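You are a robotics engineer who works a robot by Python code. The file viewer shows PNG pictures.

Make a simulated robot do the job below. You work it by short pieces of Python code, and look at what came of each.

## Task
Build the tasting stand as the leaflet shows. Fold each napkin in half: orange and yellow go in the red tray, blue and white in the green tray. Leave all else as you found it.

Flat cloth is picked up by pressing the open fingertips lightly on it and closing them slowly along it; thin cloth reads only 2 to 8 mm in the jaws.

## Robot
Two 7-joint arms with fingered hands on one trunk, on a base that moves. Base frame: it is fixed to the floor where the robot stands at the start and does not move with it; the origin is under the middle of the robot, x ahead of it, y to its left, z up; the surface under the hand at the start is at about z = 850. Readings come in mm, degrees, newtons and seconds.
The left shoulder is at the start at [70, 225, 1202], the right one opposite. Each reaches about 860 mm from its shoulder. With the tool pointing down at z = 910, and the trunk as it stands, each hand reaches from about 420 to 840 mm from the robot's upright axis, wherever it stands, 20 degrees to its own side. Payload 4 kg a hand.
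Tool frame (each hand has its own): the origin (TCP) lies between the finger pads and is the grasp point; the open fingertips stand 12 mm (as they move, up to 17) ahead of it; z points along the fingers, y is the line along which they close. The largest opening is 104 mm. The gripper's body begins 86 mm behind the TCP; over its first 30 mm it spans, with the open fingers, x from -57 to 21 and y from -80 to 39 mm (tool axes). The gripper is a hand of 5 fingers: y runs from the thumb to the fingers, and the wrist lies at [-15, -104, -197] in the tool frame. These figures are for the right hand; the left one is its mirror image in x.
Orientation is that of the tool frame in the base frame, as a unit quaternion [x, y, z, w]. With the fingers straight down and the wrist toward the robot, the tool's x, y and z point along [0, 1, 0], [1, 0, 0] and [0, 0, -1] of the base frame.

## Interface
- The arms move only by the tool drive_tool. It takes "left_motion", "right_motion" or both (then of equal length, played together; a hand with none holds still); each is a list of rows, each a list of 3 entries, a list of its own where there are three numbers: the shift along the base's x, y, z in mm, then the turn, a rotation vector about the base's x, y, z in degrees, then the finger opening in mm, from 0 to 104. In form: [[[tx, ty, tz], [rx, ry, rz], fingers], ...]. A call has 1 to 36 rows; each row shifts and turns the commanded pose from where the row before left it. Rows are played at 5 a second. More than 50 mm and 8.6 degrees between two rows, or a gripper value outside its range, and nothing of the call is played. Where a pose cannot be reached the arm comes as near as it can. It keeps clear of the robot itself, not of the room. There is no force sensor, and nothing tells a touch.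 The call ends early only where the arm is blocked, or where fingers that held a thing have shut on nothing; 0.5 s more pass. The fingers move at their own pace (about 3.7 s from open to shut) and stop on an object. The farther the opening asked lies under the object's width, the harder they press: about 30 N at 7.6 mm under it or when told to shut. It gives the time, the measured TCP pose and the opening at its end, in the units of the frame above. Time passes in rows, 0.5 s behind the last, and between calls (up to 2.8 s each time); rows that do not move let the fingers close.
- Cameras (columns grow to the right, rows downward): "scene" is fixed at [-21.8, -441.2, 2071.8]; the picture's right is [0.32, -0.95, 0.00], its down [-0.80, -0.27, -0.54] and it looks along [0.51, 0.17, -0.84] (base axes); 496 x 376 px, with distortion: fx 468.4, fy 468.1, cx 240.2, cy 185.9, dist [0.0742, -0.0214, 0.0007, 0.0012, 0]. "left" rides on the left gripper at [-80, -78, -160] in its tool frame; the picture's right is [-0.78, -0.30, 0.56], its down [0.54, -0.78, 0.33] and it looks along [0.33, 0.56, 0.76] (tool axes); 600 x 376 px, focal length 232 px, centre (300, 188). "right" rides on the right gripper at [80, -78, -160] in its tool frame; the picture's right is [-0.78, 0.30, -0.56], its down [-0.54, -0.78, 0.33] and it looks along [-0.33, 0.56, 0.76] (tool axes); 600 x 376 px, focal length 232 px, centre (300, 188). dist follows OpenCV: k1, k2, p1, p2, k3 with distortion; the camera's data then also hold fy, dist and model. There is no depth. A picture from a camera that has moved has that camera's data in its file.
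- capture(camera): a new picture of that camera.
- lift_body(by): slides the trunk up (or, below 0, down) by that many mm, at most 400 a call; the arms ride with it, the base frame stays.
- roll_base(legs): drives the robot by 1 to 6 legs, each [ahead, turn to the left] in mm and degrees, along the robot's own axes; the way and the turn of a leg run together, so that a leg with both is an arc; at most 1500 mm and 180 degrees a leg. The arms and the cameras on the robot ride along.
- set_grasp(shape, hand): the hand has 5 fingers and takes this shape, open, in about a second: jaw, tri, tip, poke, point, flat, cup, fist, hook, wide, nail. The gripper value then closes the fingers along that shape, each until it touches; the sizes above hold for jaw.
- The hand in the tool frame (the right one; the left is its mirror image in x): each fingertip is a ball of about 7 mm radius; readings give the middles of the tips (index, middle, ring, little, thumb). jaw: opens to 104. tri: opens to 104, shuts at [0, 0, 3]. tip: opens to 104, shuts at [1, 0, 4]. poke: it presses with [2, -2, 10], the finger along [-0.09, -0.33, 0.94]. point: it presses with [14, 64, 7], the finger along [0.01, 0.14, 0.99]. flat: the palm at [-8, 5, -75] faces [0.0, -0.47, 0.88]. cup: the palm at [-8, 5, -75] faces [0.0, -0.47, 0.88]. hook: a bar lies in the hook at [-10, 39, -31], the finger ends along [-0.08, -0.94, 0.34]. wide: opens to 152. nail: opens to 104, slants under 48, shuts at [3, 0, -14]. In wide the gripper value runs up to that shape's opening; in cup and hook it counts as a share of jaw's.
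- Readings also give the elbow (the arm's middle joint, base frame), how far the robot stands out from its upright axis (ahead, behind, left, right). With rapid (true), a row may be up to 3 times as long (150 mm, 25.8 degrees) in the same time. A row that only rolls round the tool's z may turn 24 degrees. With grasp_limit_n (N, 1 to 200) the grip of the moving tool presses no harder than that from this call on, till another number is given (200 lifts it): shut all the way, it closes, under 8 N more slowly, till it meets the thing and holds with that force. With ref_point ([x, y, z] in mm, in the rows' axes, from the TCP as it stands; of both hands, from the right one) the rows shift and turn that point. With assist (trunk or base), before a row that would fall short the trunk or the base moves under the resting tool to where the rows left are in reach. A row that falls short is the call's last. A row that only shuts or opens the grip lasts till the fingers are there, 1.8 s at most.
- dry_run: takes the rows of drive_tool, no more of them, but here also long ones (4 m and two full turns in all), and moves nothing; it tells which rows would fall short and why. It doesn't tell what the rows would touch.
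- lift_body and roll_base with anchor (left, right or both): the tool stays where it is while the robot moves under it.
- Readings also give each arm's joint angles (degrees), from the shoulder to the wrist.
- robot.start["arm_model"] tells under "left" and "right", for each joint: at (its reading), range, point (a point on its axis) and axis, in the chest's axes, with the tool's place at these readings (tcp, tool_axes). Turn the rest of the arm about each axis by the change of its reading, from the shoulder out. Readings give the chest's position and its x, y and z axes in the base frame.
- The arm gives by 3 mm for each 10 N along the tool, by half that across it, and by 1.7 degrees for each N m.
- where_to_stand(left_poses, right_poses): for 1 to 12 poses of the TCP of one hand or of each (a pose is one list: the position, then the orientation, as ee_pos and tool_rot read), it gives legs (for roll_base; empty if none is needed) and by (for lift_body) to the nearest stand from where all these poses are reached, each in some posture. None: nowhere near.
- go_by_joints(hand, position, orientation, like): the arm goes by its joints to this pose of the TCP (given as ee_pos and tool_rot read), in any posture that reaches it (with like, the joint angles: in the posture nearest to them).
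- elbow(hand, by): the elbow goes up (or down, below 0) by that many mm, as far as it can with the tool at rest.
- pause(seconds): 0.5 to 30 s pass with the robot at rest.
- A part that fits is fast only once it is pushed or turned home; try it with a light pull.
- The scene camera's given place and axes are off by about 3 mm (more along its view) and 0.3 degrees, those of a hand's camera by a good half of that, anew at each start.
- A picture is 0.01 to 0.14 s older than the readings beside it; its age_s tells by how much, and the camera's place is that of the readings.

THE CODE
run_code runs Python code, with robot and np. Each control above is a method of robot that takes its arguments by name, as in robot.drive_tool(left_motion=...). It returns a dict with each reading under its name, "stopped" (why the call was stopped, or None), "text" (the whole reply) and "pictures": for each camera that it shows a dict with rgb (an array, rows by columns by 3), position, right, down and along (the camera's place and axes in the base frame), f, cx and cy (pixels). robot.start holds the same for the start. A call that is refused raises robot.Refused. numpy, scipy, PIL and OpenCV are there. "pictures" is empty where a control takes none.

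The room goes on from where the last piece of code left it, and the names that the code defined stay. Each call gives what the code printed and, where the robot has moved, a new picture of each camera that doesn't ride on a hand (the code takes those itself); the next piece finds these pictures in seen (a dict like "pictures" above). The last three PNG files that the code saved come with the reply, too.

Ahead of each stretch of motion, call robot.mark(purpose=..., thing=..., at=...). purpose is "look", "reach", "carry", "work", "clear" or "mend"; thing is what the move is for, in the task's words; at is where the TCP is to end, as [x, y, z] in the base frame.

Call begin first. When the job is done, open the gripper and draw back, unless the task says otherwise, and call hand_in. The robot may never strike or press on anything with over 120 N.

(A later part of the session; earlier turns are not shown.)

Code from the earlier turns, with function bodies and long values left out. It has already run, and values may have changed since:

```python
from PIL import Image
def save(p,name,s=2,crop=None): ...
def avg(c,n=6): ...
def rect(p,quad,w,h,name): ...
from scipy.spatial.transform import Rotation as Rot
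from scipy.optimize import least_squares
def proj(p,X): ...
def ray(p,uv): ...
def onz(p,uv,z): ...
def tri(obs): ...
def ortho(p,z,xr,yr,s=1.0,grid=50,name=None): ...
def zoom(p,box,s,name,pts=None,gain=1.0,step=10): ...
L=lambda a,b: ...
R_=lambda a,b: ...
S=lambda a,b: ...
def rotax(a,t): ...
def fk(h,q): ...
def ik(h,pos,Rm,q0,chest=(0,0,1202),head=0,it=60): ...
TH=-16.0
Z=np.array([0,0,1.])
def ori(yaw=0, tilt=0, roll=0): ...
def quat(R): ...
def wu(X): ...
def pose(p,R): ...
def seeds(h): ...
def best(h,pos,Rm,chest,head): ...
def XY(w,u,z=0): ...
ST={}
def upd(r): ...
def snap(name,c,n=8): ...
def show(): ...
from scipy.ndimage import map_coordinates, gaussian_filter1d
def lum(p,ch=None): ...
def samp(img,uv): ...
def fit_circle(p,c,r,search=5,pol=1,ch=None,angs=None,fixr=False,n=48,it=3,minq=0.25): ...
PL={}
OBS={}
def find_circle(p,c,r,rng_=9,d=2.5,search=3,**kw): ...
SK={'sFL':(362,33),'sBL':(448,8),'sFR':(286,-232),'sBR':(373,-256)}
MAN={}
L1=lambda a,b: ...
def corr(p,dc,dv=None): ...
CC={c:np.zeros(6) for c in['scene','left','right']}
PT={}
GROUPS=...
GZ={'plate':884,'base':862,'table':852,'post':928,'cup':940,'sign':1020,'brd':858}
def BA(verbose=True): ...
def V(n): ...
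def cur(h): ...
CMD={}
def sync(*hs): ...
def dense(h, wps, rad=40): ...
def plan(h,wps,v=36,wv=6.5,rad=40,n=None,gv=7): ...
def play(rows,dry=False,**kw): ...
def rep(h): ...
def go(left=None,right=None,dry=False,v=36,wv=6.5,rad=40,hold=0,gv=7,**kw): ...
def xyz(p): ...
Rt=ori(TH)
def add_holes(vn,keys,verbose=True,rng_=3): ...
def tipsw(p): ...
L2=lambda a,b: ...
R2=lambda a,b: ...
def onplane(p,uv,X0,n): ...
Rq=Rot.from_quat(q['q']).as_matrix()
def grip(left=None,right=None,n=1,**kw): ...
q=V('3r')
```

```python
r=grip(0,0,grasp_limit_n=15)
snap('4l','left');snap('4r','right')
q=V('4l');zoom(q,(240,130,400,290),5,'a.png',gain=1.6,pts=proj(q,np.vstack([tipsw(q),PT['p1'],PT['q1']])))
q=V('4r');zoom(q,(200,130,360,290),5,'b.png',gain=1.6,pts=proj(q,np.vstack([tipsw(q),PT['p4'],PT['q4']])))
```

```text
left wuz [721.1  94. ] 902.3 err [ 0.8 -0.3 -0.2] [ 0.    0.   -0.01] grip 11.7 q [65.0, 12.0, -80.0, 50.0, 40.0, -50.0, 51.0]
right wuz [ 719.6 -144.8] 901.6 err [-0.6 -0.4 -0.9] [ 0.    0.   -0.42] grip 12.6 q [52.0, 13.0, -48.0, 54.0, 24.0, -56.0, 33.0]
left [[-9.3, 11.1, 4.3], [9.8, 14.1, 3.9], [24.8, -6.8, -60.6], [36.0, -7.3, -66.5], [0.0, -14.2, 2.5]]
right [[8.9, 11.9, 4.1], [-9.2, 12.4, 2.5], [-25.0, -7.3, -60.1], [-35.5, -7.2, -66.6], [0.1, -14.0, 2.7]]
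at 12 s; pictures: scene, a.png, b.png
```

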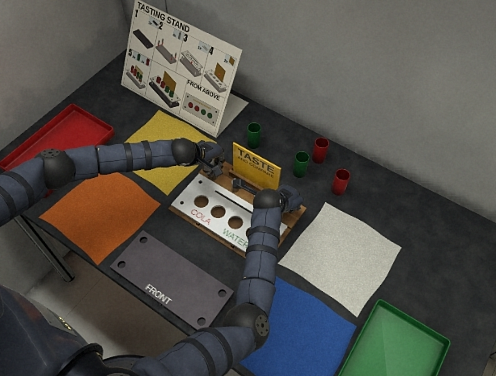

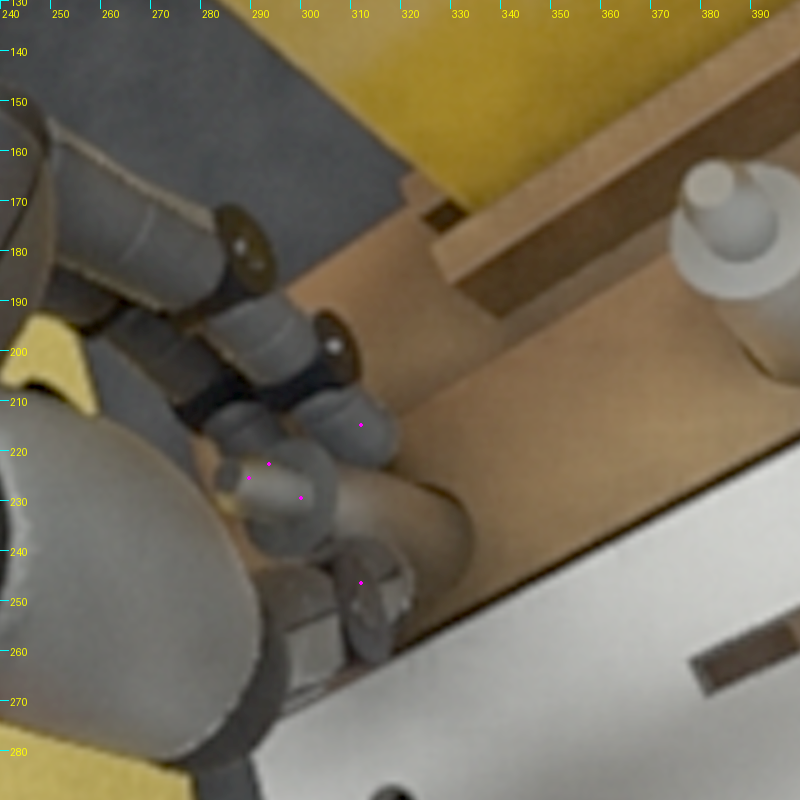

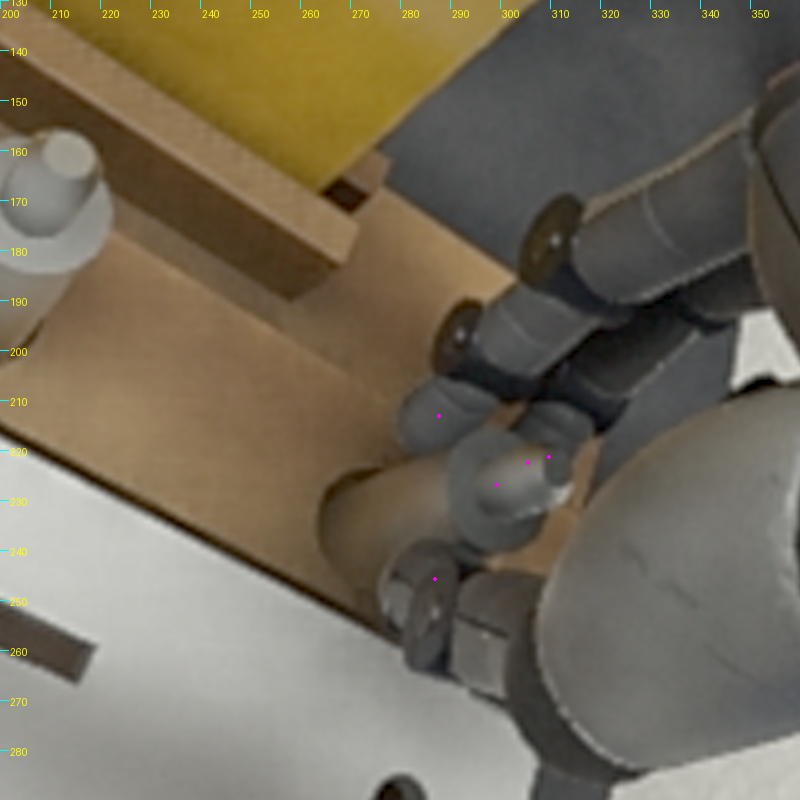

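```python
def vcam(h,pos,R):
    q=V('2'+h[0]); Rq=Rot.from_quat(q['q']).as_matrix(); M=R@Rq.T
    return dict(position=pos+M@(q['position']-q['tcp']),right=M@q['right'],down=M@q['down'],along=M@q['along'],f=q['f'],cx=q['cx'],cy=q['cy'])
for yaw in[0,15,25,35,45]:
    cl=vcam('left',PT['sFL']+[0,0,53],ori(TH-yaw));cr=vcam('right',PT['sFR']+[0,0,53],ori(TH+yaw))
    print(yaw,proj(cl,PT['sFR']).round(),proj(cl,PT['sFR']+[0,0,40]).round(),proj(cr,PT['sFL']).round(),best('right',PT['sFR']+[0,0,36],ori(TH+yaw),(0,0,1312),TH))
yw=25
lw=[(CMD['left'][0]+[0,0,22],Rt),(CMD['left'][0]+[0,0,55],Rt),(PT['sFL']+[0,0,85],ori(TH-yw)),(PT['sFL']+[0,0,53],None)]
rw=[(CMD['right'][0]+[0,0,22],Rt),(CMD['right'][0]+[0,0,55],Rt),(PT['sFR']+[0,0,85],ori(TH+yw)),(PT['sFR']+[0,0,53],None)]
r=go(lw,rw,v=[9,20,36,15],dry=True)
```

```text
0 [703.  36.] [766. -32.] [-117.   29.] (7, array([-26.,  -4., -13., 137., -14., -75.,   6.]), array([ -55., -199., -305.]), array([ 237., -161., -206.]))
15 [574.   8.] [595. -47.] [17.  2.] (7, array([-21.,  12., -15., 137.,   2., -76.,   5.]), array([ -30., -290., -308.]), array([ 245., -188., -206.]))
25 [508.   5.] [514. -41.] [87. -1.] (8, array([ 14.,  56., -59., 136.,  11., -64.,  50.]), array([ 128., -488., -192.]), array([ 253., -204., -206.]))
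35 [452.  10.] [450. -29.] [143.   5.] (9, array([-14.,  33., -20., 135.,  23., -70.,   3.]), array([  22., -398., -277.]), array([ 265., -218., -206.]))
45 [406.  20.] [399. -14.] [191.  15.] (11, array([ -8.,  42., -26., 133.,  33., -64.,  -0.]), array([  53., -439., -251.]), array([ 279., -231., -206.]))
every row is in reach
left fingertips at the last pose, as now bent (base frame): [[366.0, 14.0, 922.0], [381.0, 26.0, 922.0], [375.0, 52.0, 987.0], [382.0, 61.0, 992.0], [353.0, 37.0, 923.0]]
right fingertips at the last pose, as now bent (base frame): [[298.0, -224.0, 921.0], [302.0, -242.0, 922.0], [285.0, -261.0, 985.0], [286.0, -272.0, 991.0], [274.0, -237.0, 922.0]]
at 12 s; pictures: scene
```

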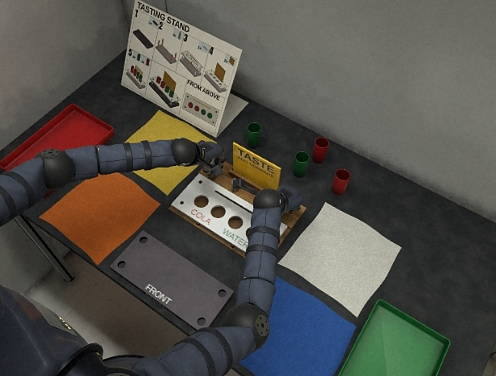

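```python
yw=40
lw=[(CMD['left'][0]+[0,0,20],Rt),(CMD['left'][0]+[0,0,58],Rt),(PT['sFL']+[0,0,85],ori(TH-yw)),(PT['sFL']+[0,0,53],None)]
rw=[(CMD['right'][0]+[0,0,20],Rt),(CMD['right'][0]+[0,0,58],Rt),(PT['sFR']+[0,0,85],ori(TH+yw)),(PT['sFR']+[0,0,53],None)]
robot.mark(purpose='carry',thing='post',at=xyz(PT['sFR']+[0,0,36]))
r=go(lw,rw,v=[9,20,36,15],rad=25)
save(snap('5l','left'),'l.png',2.5);save(snap('5r','right'),'r.png',2.5)
```

```text
left wuz [341.7 127.3] 926.2 err [-0.4 -0.5  0.3] [-0.32  0.26  0.08] grip 12.1 q [49.0, 60.0, -93.0, 136.0, 19.0, -53.0, 53.0]
right wuz [ 340.7 -146.7] 925.7 err [-1.2 -0.1 -0.2] [ 0.1  -0.06 -0.17] grip 11.7 q [14.0, 59.0, -53.0, 136.0, 26.0, -57.0, 30.0]
at 16 s; pictures: scene, l.png, r.png
```

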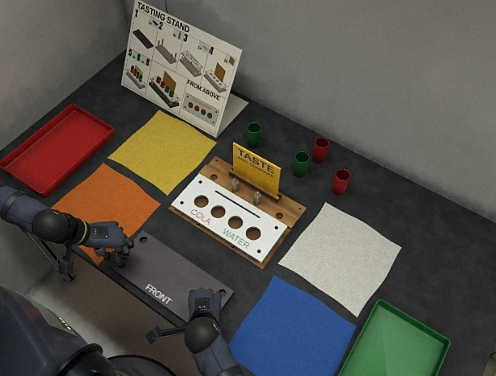

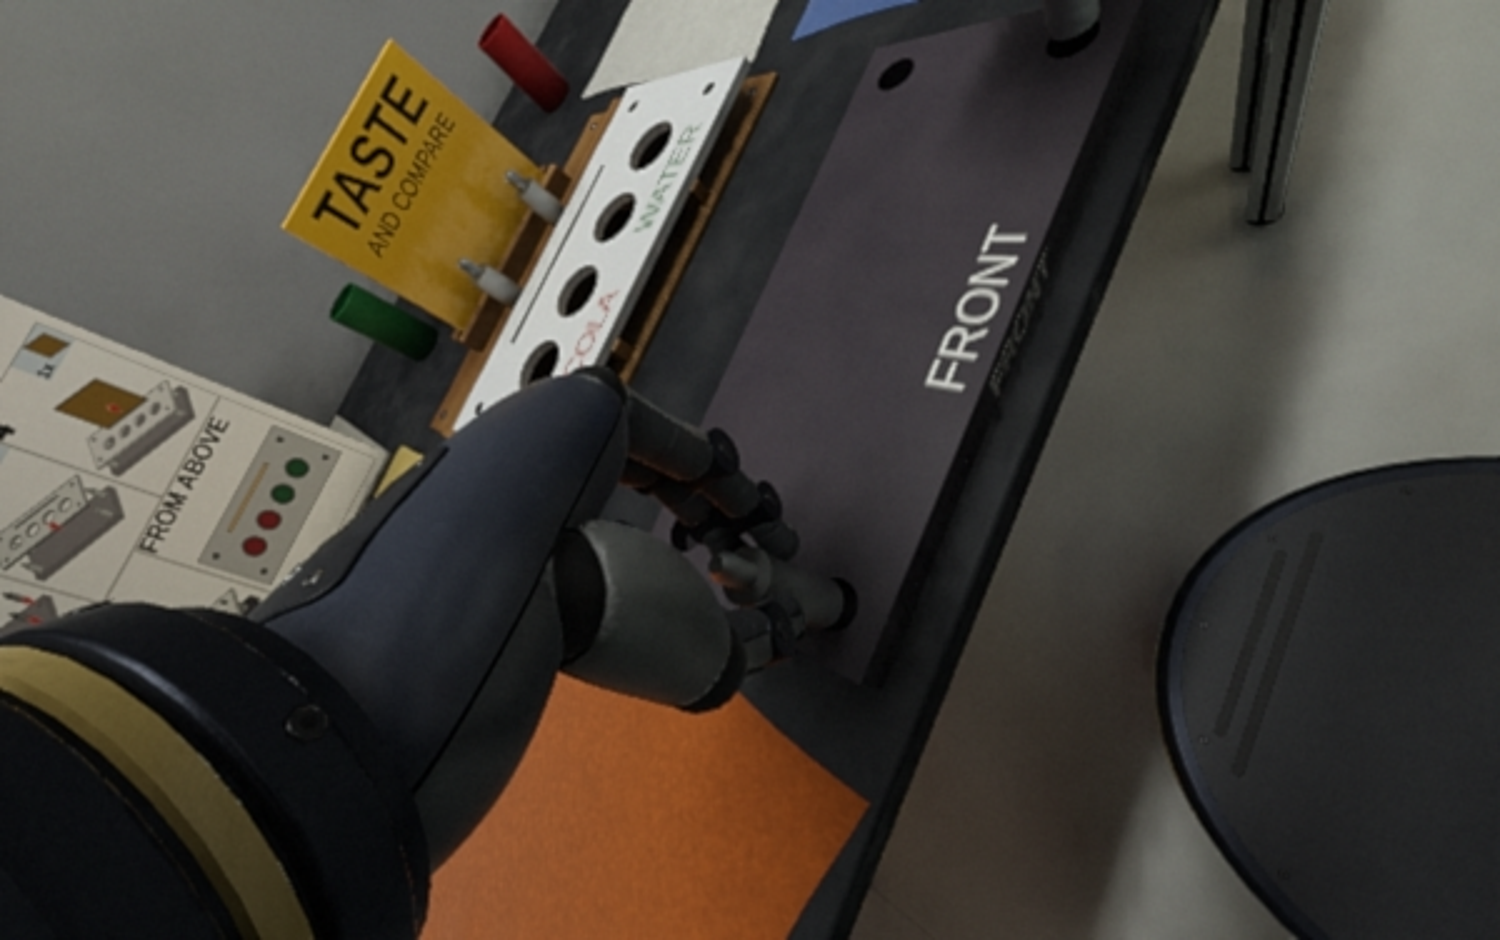

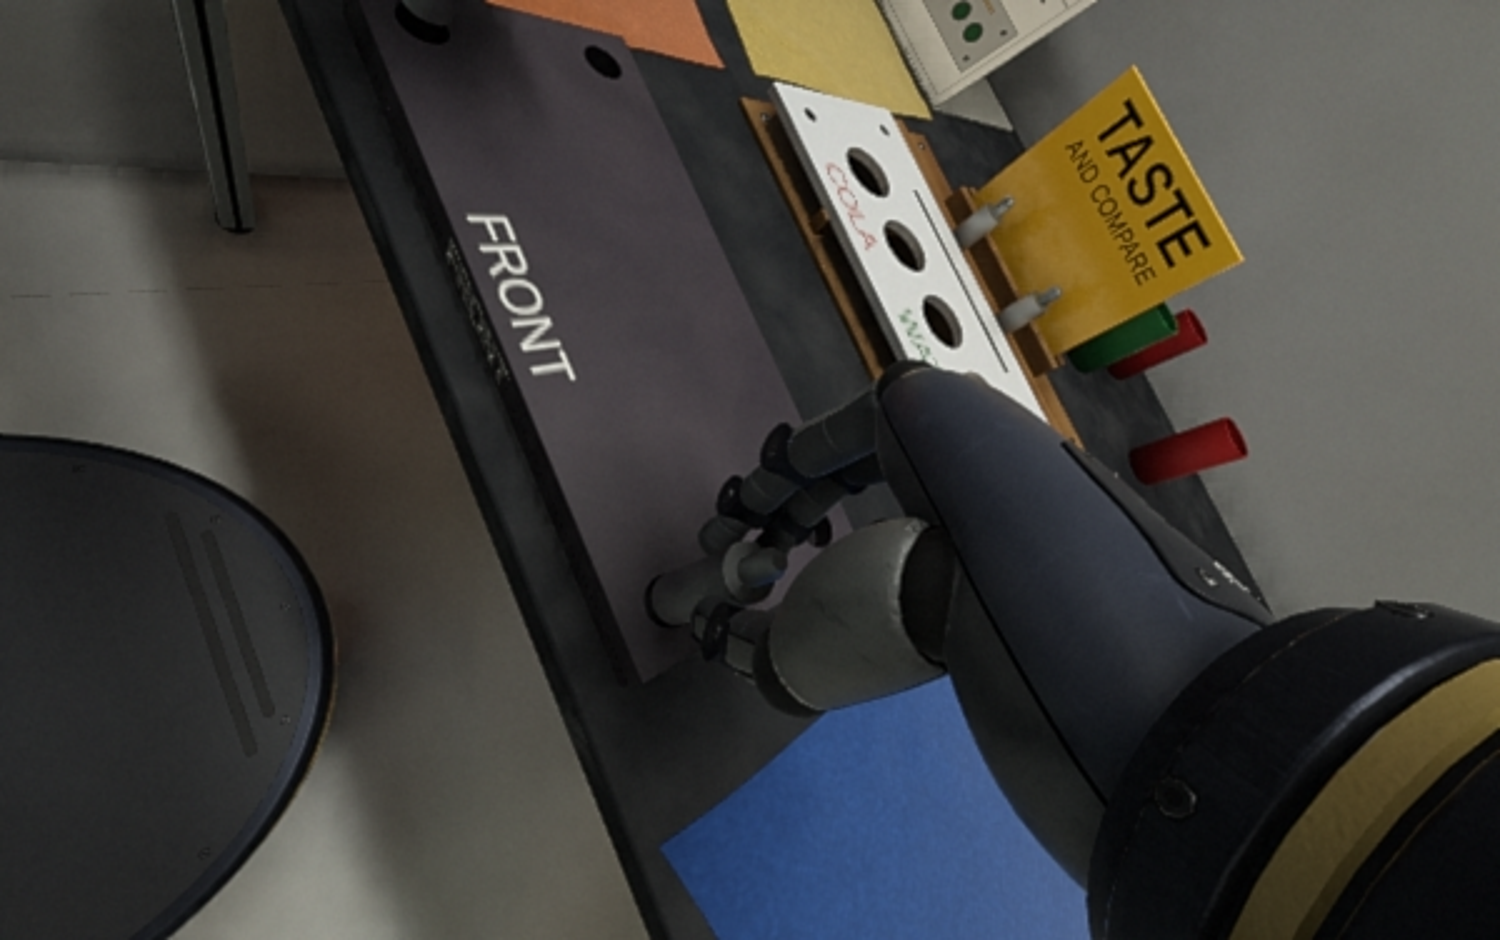

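```python
snap('5l','left',24);snap('5r','right',24)
add_holes('5l',['H1','H2','H3','hBR','hFR','sBR']);add_holes('5r',['H0','H1','H2','hBL','hFL','sBL'])
BA(False); print({c:CC[c].round(2) for c in CC},{g:round(GZ[g],1) for g in GZ})
for k in SK: print(k,wu(PT[k]))
def circ(c,r,n=36):
    t=np.linspace(0,2*np.pi,n,endpoint=False); return np.array(c)+r*np.stack([np.cos(t),np.sin(t),0*t],1)
def tile(names,out):
    ims=[Image.open(n) for n in names]; I=Image.new('RGB',(sum(i.width for i in ims),max(i.height for i in ims)));x=0
    for i in ims: I.paste(i,(x,0));x+=i.width
    I.save(out)
import os
def sockview(vl,vr,kl,kr,dz=45):
    for out,k,h,own,oth in[('a.png',kl,'left',vl,vr),('b.png',kr,'right',vr,vl)]:
        pb=cur(h)[0]-[0,0,dz]
        for j,vn in enumerate([own,oth]):
            q=V(vn);c=proj(q,PT[k]).round().astype(int)
            zoom(q,(c[0]-30,c[1]-30,c[0]+30,c[1]+30),12,'t%d.jpg'%j,gain=2.2,pts=proj(q,np.vstack([circ(PT[k],11,18),circ(pb,10,36)])))
        tile(['t0.jpg','t1.jpg'],out)
sockview('5l','5r','sFL','sFR')
```

```text
5l H1 [ 1.9 -1.2  0. ] 20.9 0.5 48
5l H2 [ 1.8 -1.6  0. ] 20.87 0.54 48
5l H3 [ 1.7 -2.1  0. ] 20.86 0.57 48
5l hBR [ 2.3 -1.9  0. ] 4.37 0.43 48
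5l hFR [ 1.7 -1.9  0. ] 4.76 0.75 48
5l sBR [ 1.  -2.5  0. ] 9.98 0.26 48
5r H0 [ 0.  -0.7  0. ] 21.16 0.55 48
5r H1 [-0.2 -0.5  0. ] 21.13 0.52 48
5r H2 [-0.  -0.6  0. ] 21.1 0.45 48
5r hBL [-0.6 -0.8  0. ] 4.59 0.49 48
5r hFL [-0.5 -0.6  0. ] 4.5 0.66 48
5r sBL [1.  0.1 0. ] 10.16 0.29 48
{'scene': array([ 1.03, -0.13, -0.59,  0.16, -0.03, -0.32]), 'left': array([-0.85, -0.15, -1.22, -0.09, -0.05, -0.01]), 'right': array([-0.08,  0.45,  2.86, -0.1 , -0.04,  0.15])} {'plate': np.float64(880.4), 'base': np.float64(873.9), 'table': np.float64(853.0), 'post': np.float64(925.9), 'cup': np.float64(935.4), 'sign': np.float64(1016.7), 'brd': np.float64(857.3), 'sh': np.float64(909.7), 'hd': np.float64(869.0)}
sFL [341.9 127.2]
sBL [431.3 127.1]
sFR [ 341.9 -146.5]
sBR [ 431.6 -146.6]
at 16 s; pictures: a.png, b.png
```

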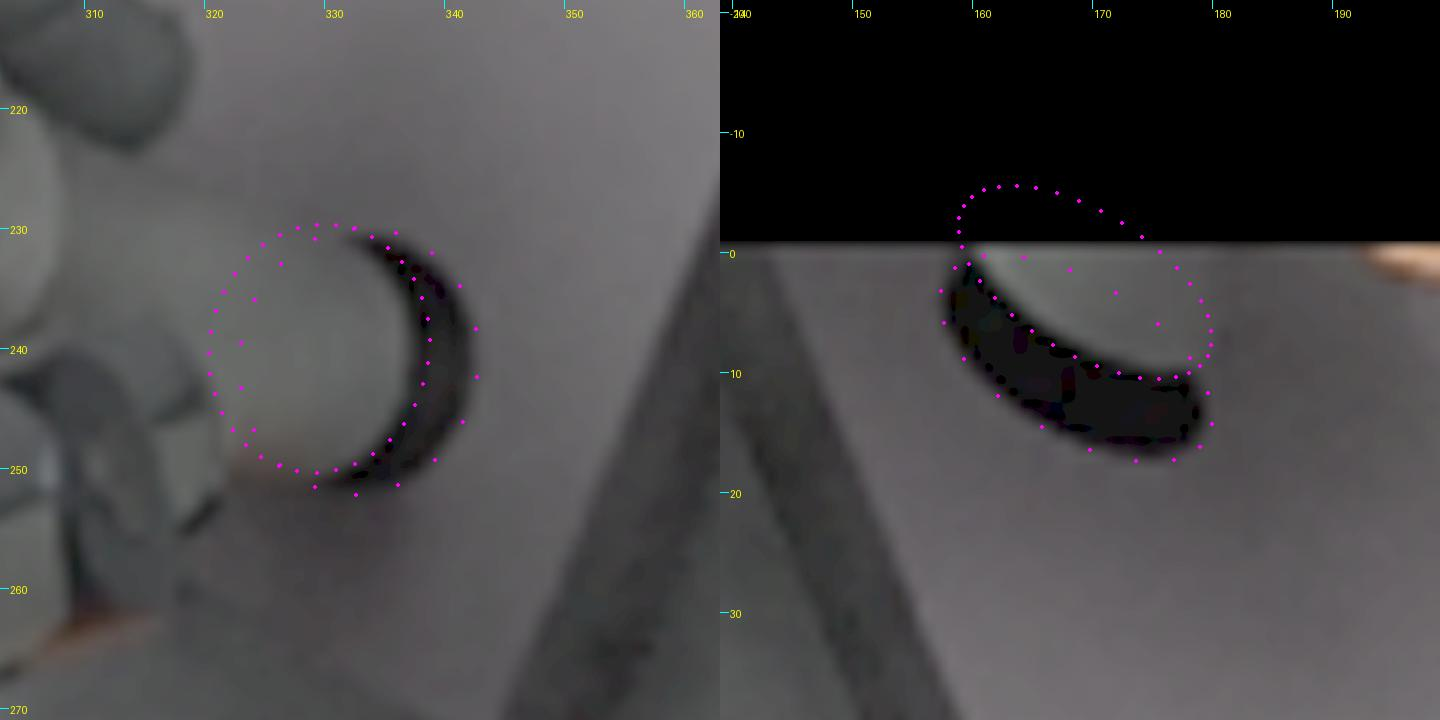

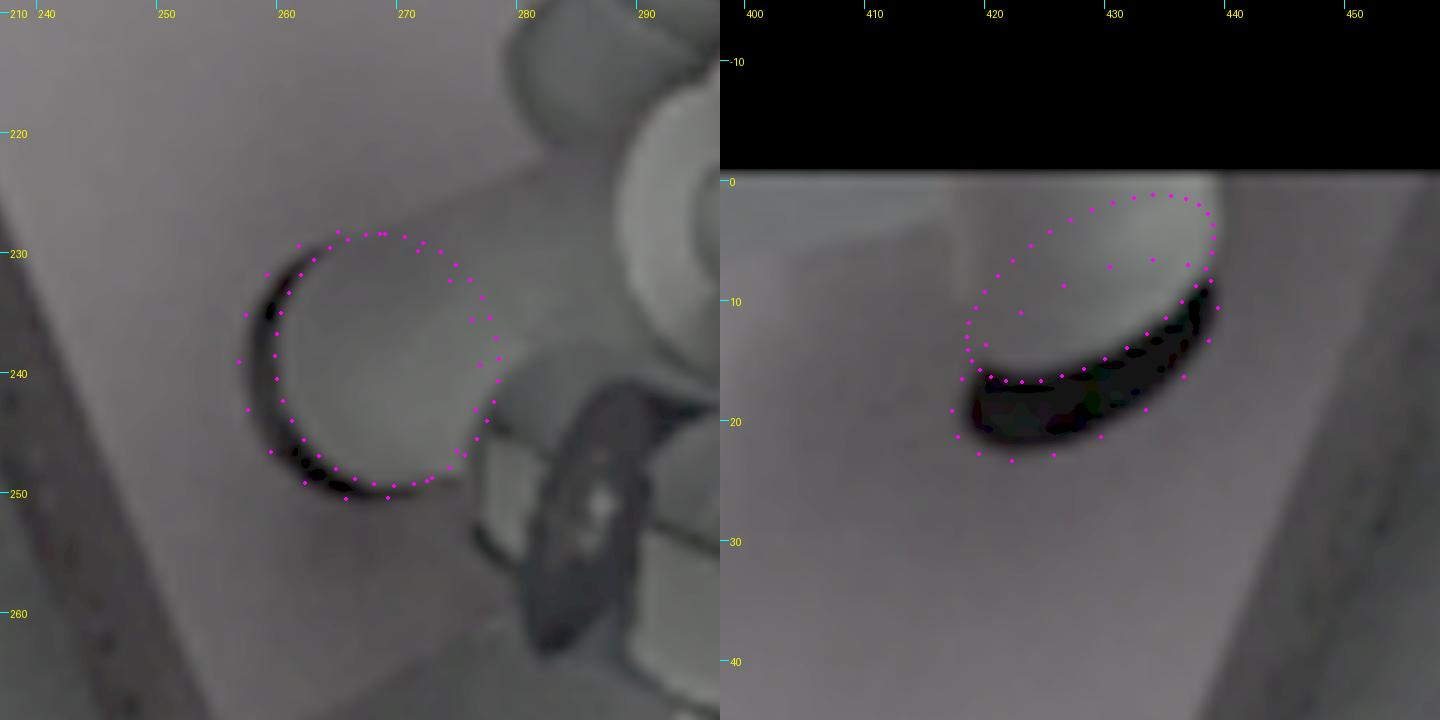

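```python
def arc_edges(q,c,r,pol,half=60,search=2.5,toward=True,ch=None):
    d=q['position']-c; a0=np.degrees(np.arctan2(d[1],d[0]))+(0 if toward else 180)
    t=np.radians(a0+np.linspace(-half,half,25)); D=np.stack([np.cos(t),np.sin(t),0*t],1)
    s=np.arange(-search,search,0.05); X=c+D[:,None]*(r+s)[None,:,None]; uv=proj(q,X); img=lum(q,ch)
    ok=((uv[...,0]>0.5)&(uv[...,0]<598)&(uv[...,1]>0.5)&(uv[...,1]<374)).all(1)
    g=pol*gaussian_filter1d(samp(img,uv),4,axis=1,order=1,mode='nearest'); j=g.argmax(1); ok&=(j>0)&(j<len(s)-1)&(g.max(1)>0.3*g.max())
    return uv[np.arange(len(t)),j][ok]
def fit_arcs(lst,c0,r,fixz=False,fr=False):
    def f(v):
        c=np.array([v[0],v[1],c0[2] if fixz else v[2]]); rr=v[3] if fr else r; R=[]
        for q,E in lst:
            R+= [np.linalg.norm(onz(q,e,c[2])[:2]-c[:2])-rr for e in E]
        return np.r_[R,(v[2]-c0[2])*0.05,(v[3]-r)*0.5]
    res=least_squares(f,[*c0,r],loss='soft_l1',f_scale=0.2); return res.x,np.sqrt(np.mean(res.fun**2))
def post_off(h,k,views,dz=45):
    pb=cur(h)[0]-[0,0,dz]; qs=[V(v) for v in views]
    a,ra=fit_arcs([(q,arc_edges(q,pb,10,-1,half=65)) for q in qs],pb,10)
    b,rb=fit_arcs([(q,arc_edges(q,PT[k],10.7,1,half=70,search=2)) for q in qs],PT[k],10.7,fr=True)
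    print(h,'post end',wu(a),a[2].round(1),round(ra,2),'rel tcp',(a[:3]-cur(h)[0]).round(1),'| socket',wu(b),b[2:].round(1),round(rb,2),'model',wu(PT[k]))
    for q in qs:
        a1,_=fit_arcs([(q,arc_edges(q,pb,10,-1,half=65))],pb,10,fixz=True); b1,_=fit_arcs([(q,arc_edges(q,PT[k],10.7,1,half=70,search=2))],PT[k],10.7,fixz=True)
        print('   single',q['cam'],wu(a1),wu(b1),wu(b1-a1))
    return a,b
post_off('left','sFL',['5l','5r']);post_off('right','sFR',['5r','5l'])
```

```text
left post end [343.1 128.7] 881.3 0.19 rel tcp [  1.7   1.  -44.9] | socket [341.7 127.4] [873.5  10.6] 0.15 model [341.9 127.2]
   single left [343.3 128.7] [341.7 127.4] [-1.6 -1.3]
   single right [342.8 128.9] [341.5 127.1] [-1.3 -1.9]
right post end [ 340.3 -146.7] 881.9 0.16 rel tcp [ -0.4   0.1 -43.8] | socket [ 341.7 -146.9] [874.   10.7] 0.14 model [ 341.9 -146.5]
   single right [ 340.9 -146.8] [ 341.7 -146.9] [ 0.8 -0.1]
   single left [ 340.8 -148.1] [ 341.9 -147. ] [1.1 1.2]
at 16 s; pictures: none, as the robot has not moved
```

```python
robot.mark(purpose='work',thing='post',at=xyz(PT['sFR']+[0,0,34]))
l0=CMD['left'][0]+XY(-1.4,-1.3); r0=CMD['right'][0]+XY(1.2,0)
r=go([(l0-[0,0,3],),(l0-[0,0,14],)],[(r0-[0,0,3],),(r0-[0,0,14],)],v=[2,3.5],rad=0)
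print(ST['left_fingertips'],ST['right_fingertips'])
snap('6l','left');snap('6r','right')
def own2(vl,vr,kl,kr,out='a.png',hw=45,s=8):
    for j,(vn,k) in enumerate([(vl,kl),(vr,kr)]):
        q=V(vn);c=proj(q,PT[k]+[0,0,20]).round().astype(int)
        zoom(q,(c[0]-hw,c[1]-hw,c[0]+hw,c[1]+hw),s,'t%d.jpg'%j,gain=2.2,pts=proj(q,np.vstack([circ(PT[k],11,18),circ(q['tcp']+[0,0,7.5],10,18),q['tcp']+[0,0,23.5]])))
    tile(['t0.jpg','t1.jpg'],out)
own2('5l','5r','sFL','sFR','a.png');own2('6l','6r','sFL','sFR','b.png')
```

```text
left wuz [340.8 126.4] 912.7 err [ 0.2 -0.3  0.8] [-0.19 -0.18  0.08] grip 12.1 q [47.0, 60.0, -93.0, 134.0, 16.0, -52.0, 54.0]
right wuz [ 342.9 -146.6] 911.9 err [-0.3 -0.3 -0. ] [ 0.    0.   -0.33] grip 11.7 q [13.0, 58.0, -54.0, 134.0, 25.0, -55.0, 30.0]
[[-8.7, 10.1, 3.9], [8.9, 14.6, 4.3], [25.5, -4.8, -65.3], [37.5, -5.9, -69.5], [0.0, -14.2, 2.5]] [[8.9, 11.9, 4.1], [-8.8, 12.1, 3.0], [-25.4, -3.9, -66.3], [-37.4, -5.0, -71.0], [0.1, -14.0, 2.7]]
at 18 s; pictures: scene, a.png, b.png
```

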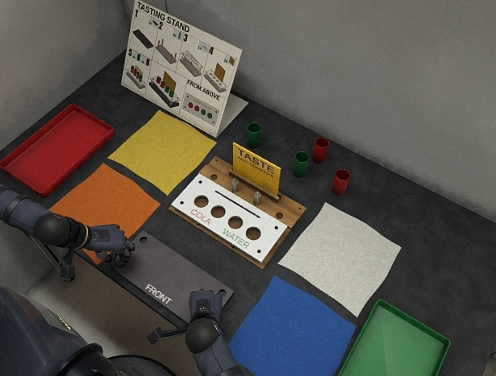

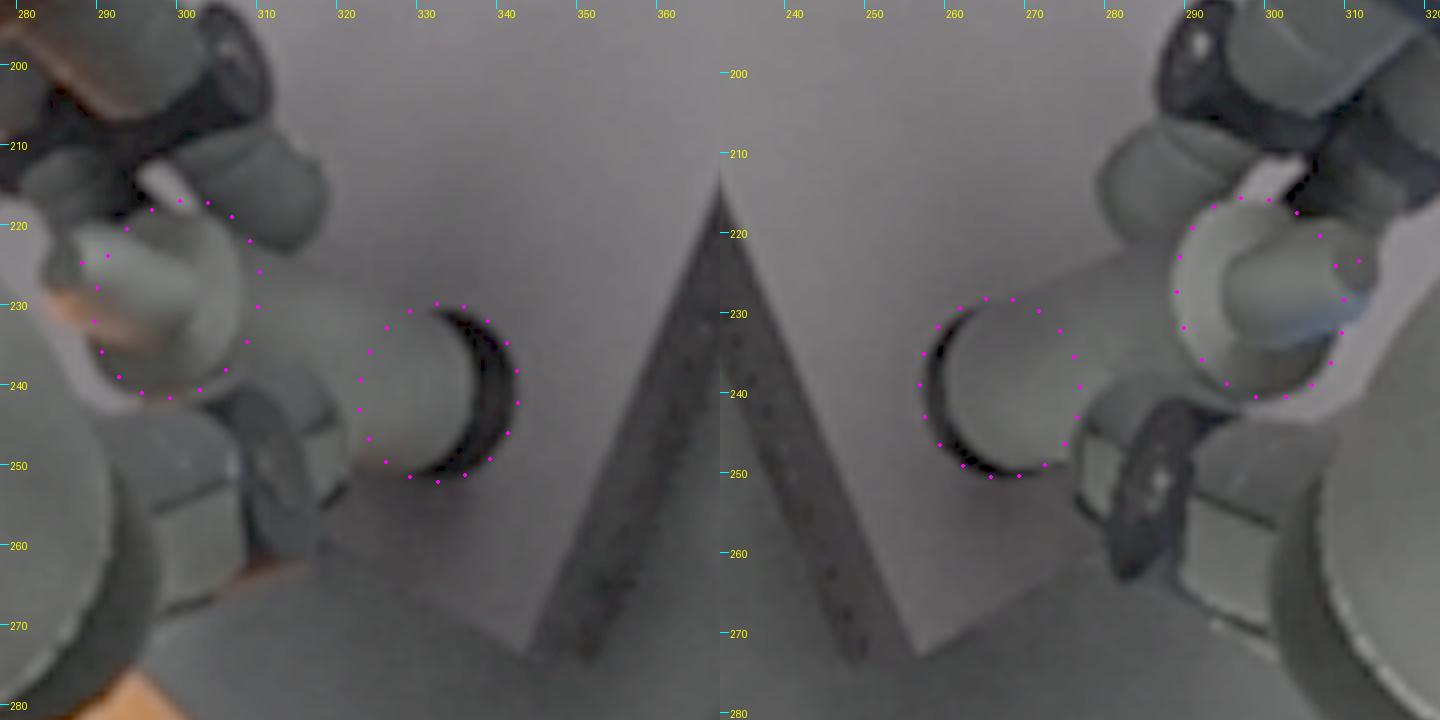

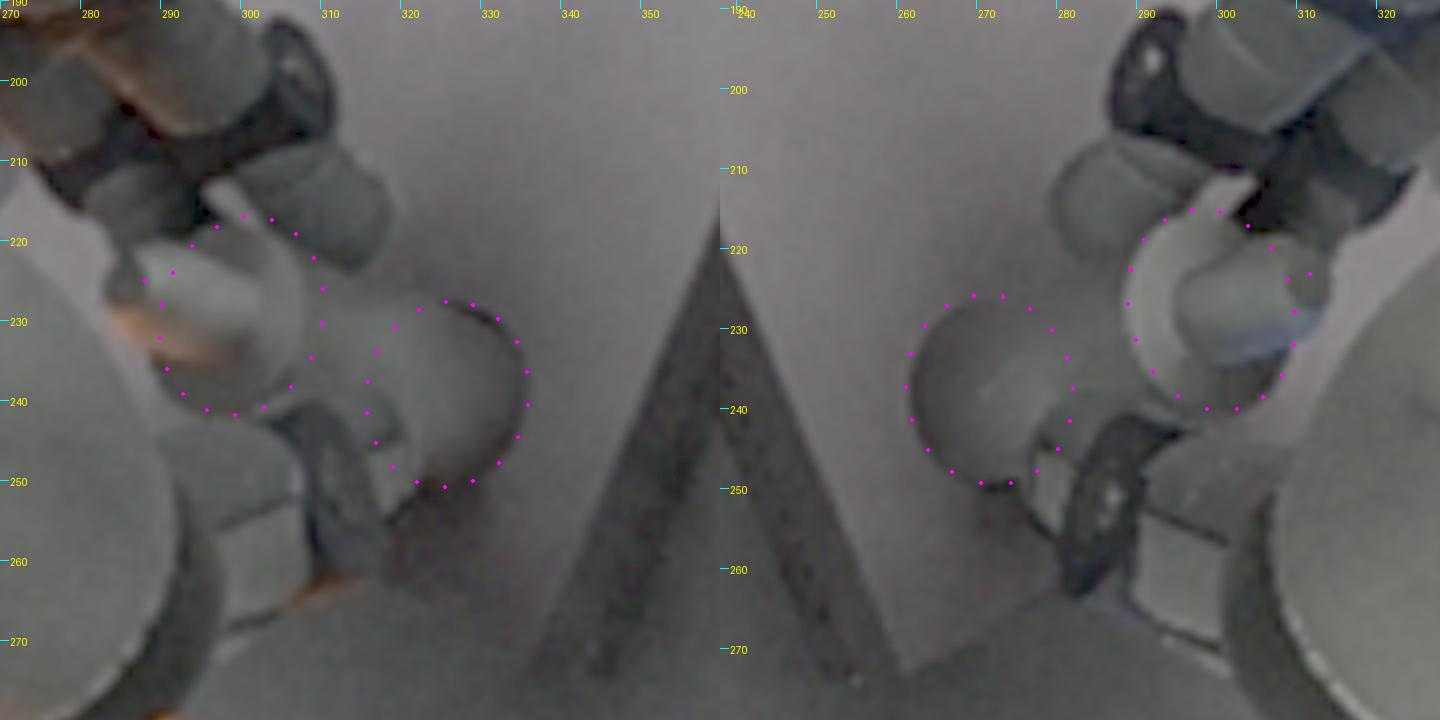

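```python
def dz(d,hs=('left','right'),v=3.5,**kw):
    return go(**{h:[(CMD[h][0]+[0,0,d],)] for h in hs},v=v,**kw)
r=dz(-10,grasp_limit_n=25)
print(ST['left_fingertips'],ST['right_fingertips'])
snap('7l','left');snap('7r','right');own2('7l','7r','sFL','sFR','b.png')
```

```text
left wuz [340.7 125.4] 905.3 err [-0.2 -1.3  3.4] [-0.37 -0.35 -0.03] grip 9.7 q [46.0, 59.0, -93.0, 133.0, 15.0, -51.0, 54.0]
right wuz [ 342.4 -146.7] 904.3 err [-0.8 -0.3  2.4] [-0.03 -0.25 -0.33] grip 10.4 q [12.0, 58.0, -54.0, 133.0, 23.0, -54.0, 30.0]
[[-8.7, 10.1, 3.9], [5.6, 13.6, 3.9], [25.0, -3.8, -64.8], [37.5, -5.9, -69.5], [0.0, -14.2, 2.5]] [[7.1, 12.6, 4.3], [-10.0, 10.9, 2.8], [-25.4, -3.9, -66.3], [-37.4, -5.0, -71.0], [-0.5, -13.7, 2.3]]
at 19 s; pictures: scene, b.png
```

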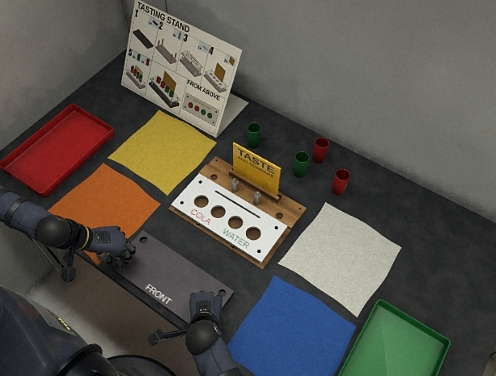

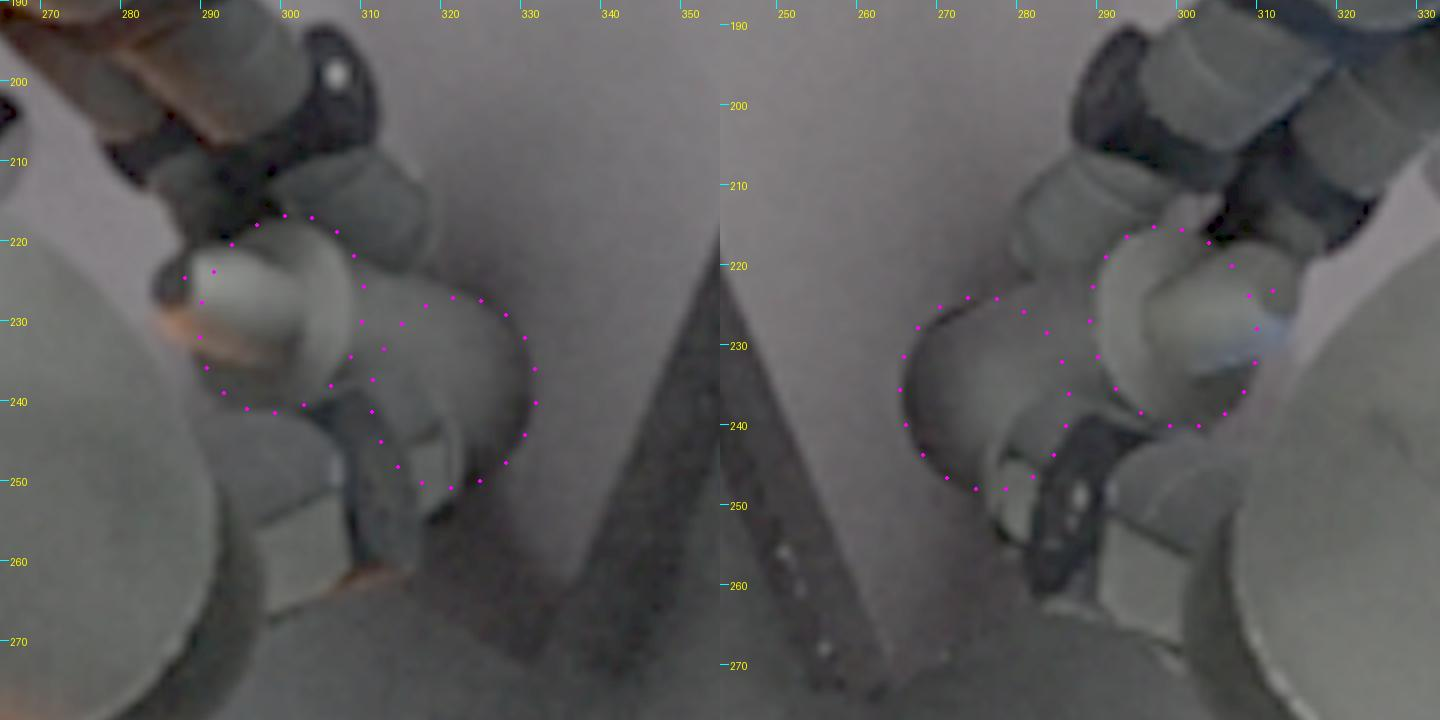

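```python
r=dz(-5,v=2.5)
print(ST['left_fingertips'],ST['right_fingertips'])
snap('8l','left');snap('8r','right');own2('8l','8r','sFL','sFR','b.png')
```

```text
left wuz [339.1 124.3] 903.3 err [-2.1 -1.9  6.4] [-0.48 -0.39 -0.06] grip 10.7 q [46.0, 59.0, -93.0, 133.0, 14.0, -51.0, 54.0]
right wuz [ 342.2 -146.3] 903.6 err [-0.9  0.1  6.7] [ 0.04 -0.57 -0.17] grip 10.5 q [12.0, 58.0, -54.0, 133.0, 23.0, -53.0, 30.0]
[[-8.3, 7.0, 2.9], [12.1, 12.7, 2.4], [25.0, -3.8, -64.8], [37.5, -5.9, -69.5], [-0.9, -13.2, 1.7]] [[8.3, 10.9, 4.1], [-10.0, 10.9, 2.8], [-25.4, -3.9, -66.3], [-37.4, -5.0, -71.0], [0.0, -13.1, 0.7]]
at 20 s; pictures: scene, b.png
```

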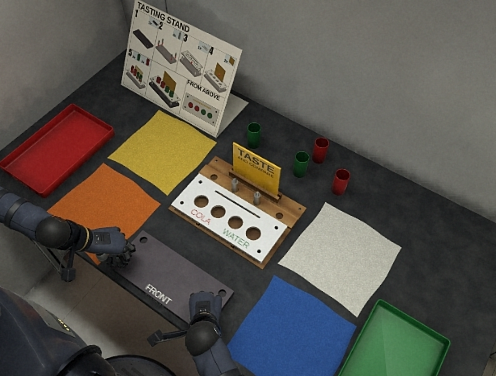

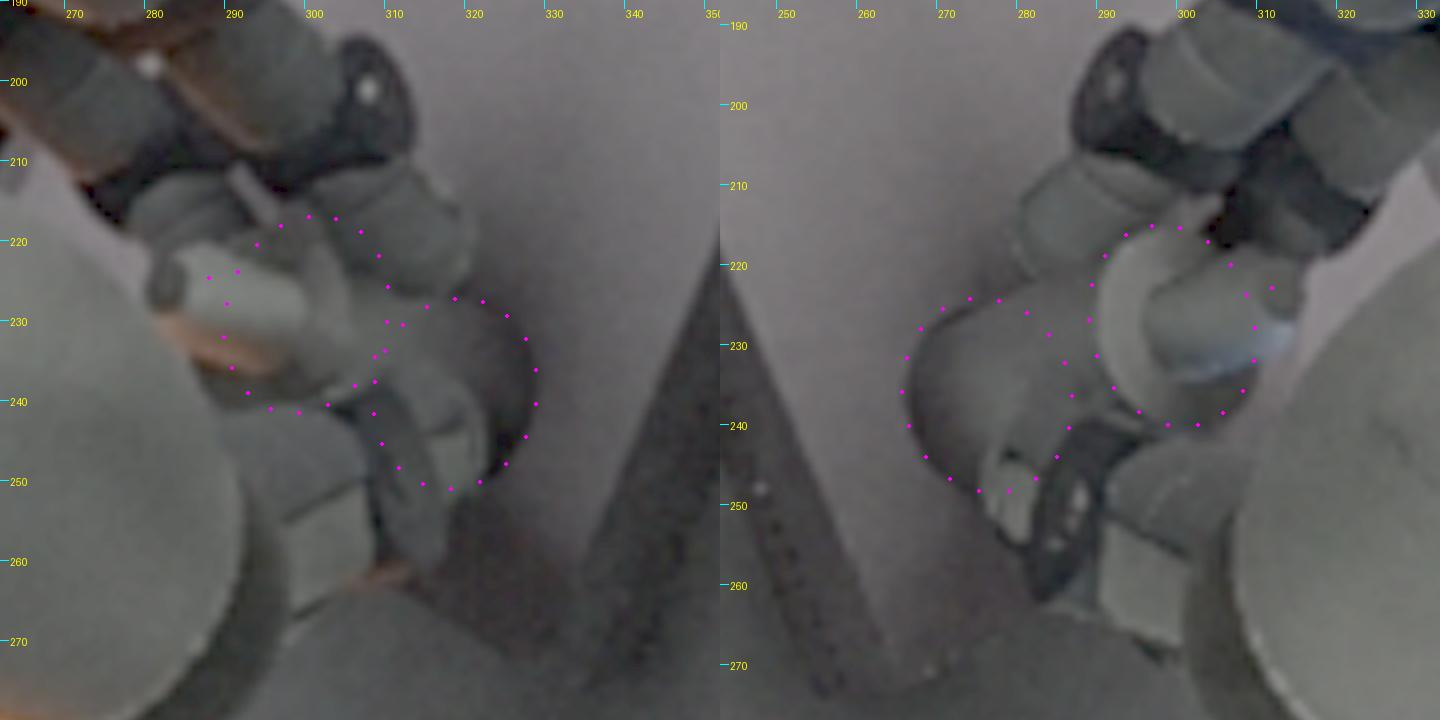

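```python
for j,(vn,k) in enumerate([('0r','sBR'),('1r','sBR'),('0l','sBL'),('0s','sBL')]):
    q=V(vn);c=proj(q,PT[k]).round().astype(int)
    d=PT[k]-q['position'];d[2]=0;d/=np.linalg.norm(d)
    zs=np.arange(0,26,0.5); v=samp(lum(q),proj(q,PT[k]+d*10.7-zs[:,None]*Z))
    print(vn,v.round().astype(int).tolist())
    zoom(q,(c[0]-18,c[1]-18,c[0]+18,c[1]+18),11,'t%d.jpg'%j,gain=2,pts=proj(q,np.vstack([circ(PT[k],10.7,18),circ(PT[k]-[0,0,13.5],10.7,18)])))
tile(['t0.jpg','t1.jpg','t2.jpg','t3.jpg'],'a.png')
```

```text
0r [44, 39, 33, 27, 22, 18, 15, 12, 9, 7, 6, 6, 5, 6, 6, 7, 9, 10, 12, 15, 17, 20, 22, 25, 28, 30, 33, 35, 37, 39, 41, 42, 43, 44, 45, 45, 46, 46, 46, 46, 47, 47, 47, 47, 47, 47, 47, 47, 47, 47, 47, 47]
1r [35, 29, 22, 17, 12, 9, 6, 5, 4, 4, 4, 4, 4, 4, 4, 4, 4, 4, 4, 5, 6, 7, 9, 11, 14, 16, 19, 22, 24, 26, 28, 30, 31, 32, 32, 33, 33, 33, 34, 34, 34, 34, 34, 34, 34, 34, 34, 34, 34, 34, 34, 34]
0l [37, 34, 30, 27, 24, 21, 18, 15, 13, 12, 11, 10, 9, 9, 10, 10, 12, 13, 15, 17, 19, 22, 24, 27, 30, 32, 35, 37, 39, 41, 43, 44, 45, 46, 47, 47, 47, 47, 47, 47, 47, 47, 46, 46, 46, 46, 45, 45, 45, 45, 45, 45]
0s [39, 34, 28, 23, 18, 14, 10, 6, 3, 1, -1, -2, -3, -3, -3, -2, -1, 1, 3, 6, 8, 11, 14, 17, 20, 23, 26, 29, 31, 33, 35, 37, 38, 39, 39, 40, 40, 40, 40, 40, 40, 40, 39, 39, 39, 39, 39, 38, 38, 38, 38, 38]
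at 20 s; pictures: a.png
```

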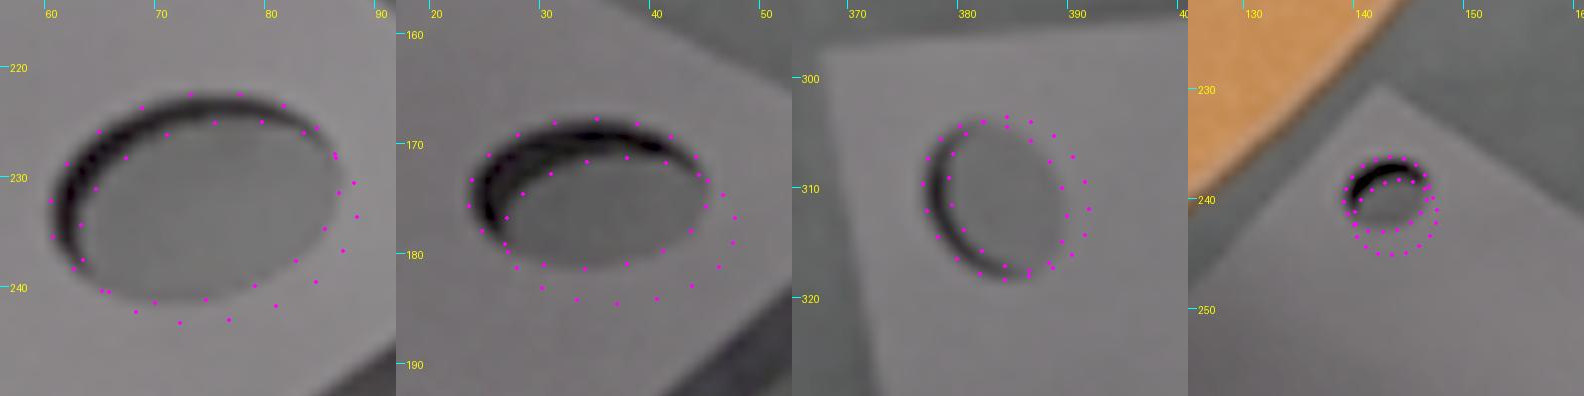

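```python
def post_top(vn,k,z0=913.5):
    # height of the shoulder, taking the post as upright over the socket
    q=V(vn); out=[]
    c=np.array([*PT[k][:2],z0]); return proj(q,np.vstack([circ(c,10,18),c+[0,0,16]]))
def own3(vl,vr,kl,kr,out='a.png',hw=45,s=8):
    for j,(vn,k) in enumerate([(vl,kl),(vr,kr)]):
        q=V(vn);c=proj(q,PT[k]+[0,0,25]).round().astype(int)
        zoom(q,(c[0]-hw,c[1]-hw,c[0]+hw,c[1]+hw),s,'t%d.jpg'%j,gain=2.2,pts=np.vstack([proj(q,circ(PT[k],10.7,18)),post_top(vn,k)]))
    tile(['t0.jpg','t1.jpg'],out)
own3('8l','8r','sFL','sFR','a.png')
r=dz(9,v=3,grasp_limit_n=1.5)
r=dz(5,v=2.5)
print(ST['left_fingertips'],ST['right_fingertips'])
snap('9l','left');snap('9r','right');own3('9l','9r','sFL','sFR','b.png')
```

```text
left wuz [339.8 124.5] 906.7 err [-1.3 -1.9  0.8] [-0.22 -0.07 -0.03] grip 11.4 q [46.0, 59.0, -93.0, 134.0, 15.0, -52.0, 54.0]
right wuz [ 342.6 -147.4] 905.4 err [-0.8 -1.  -0.5] [ 0.    0.   -0.33] grip 12.8 q [12.0, 58.0, -54.0, 133.0, 24.0, -54.0, 30.0]
left wuz [341.  125.9] 911.4 err [ 0.2 -0.9  0.5] [-0.08 -0.14  0.08] grip 11.7 q [47.0, 59.0, -93.0, 134.0, 16.0, -52.0, 53.0]
right wuz [ 342.4 -147.1] 910.5 err [-0.9 -0.7 -0.4] [ 0.03 -0.16 -0.33] grip 13.1 q [12.0, 58.0, -54.0, 134.0, 24.0, -55.0, 30.0]
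[[-9.0, 8.7, 3.5], [8.2, 15.8, 5.2], [24.7, -7.2, -58.5], [35.9, -8.3, -64.8], [-2.1, -13.8, 3.0]] [[9.6, 12.7, 3.0], [-8.4, 13.8, 3.7], [-25.4, -5.7, -58.9], [-36.2, -8.9, -63.9], [0.2, -17.2, 2.8]]
at 23 s; pictures: scene, a.png, b.png
```

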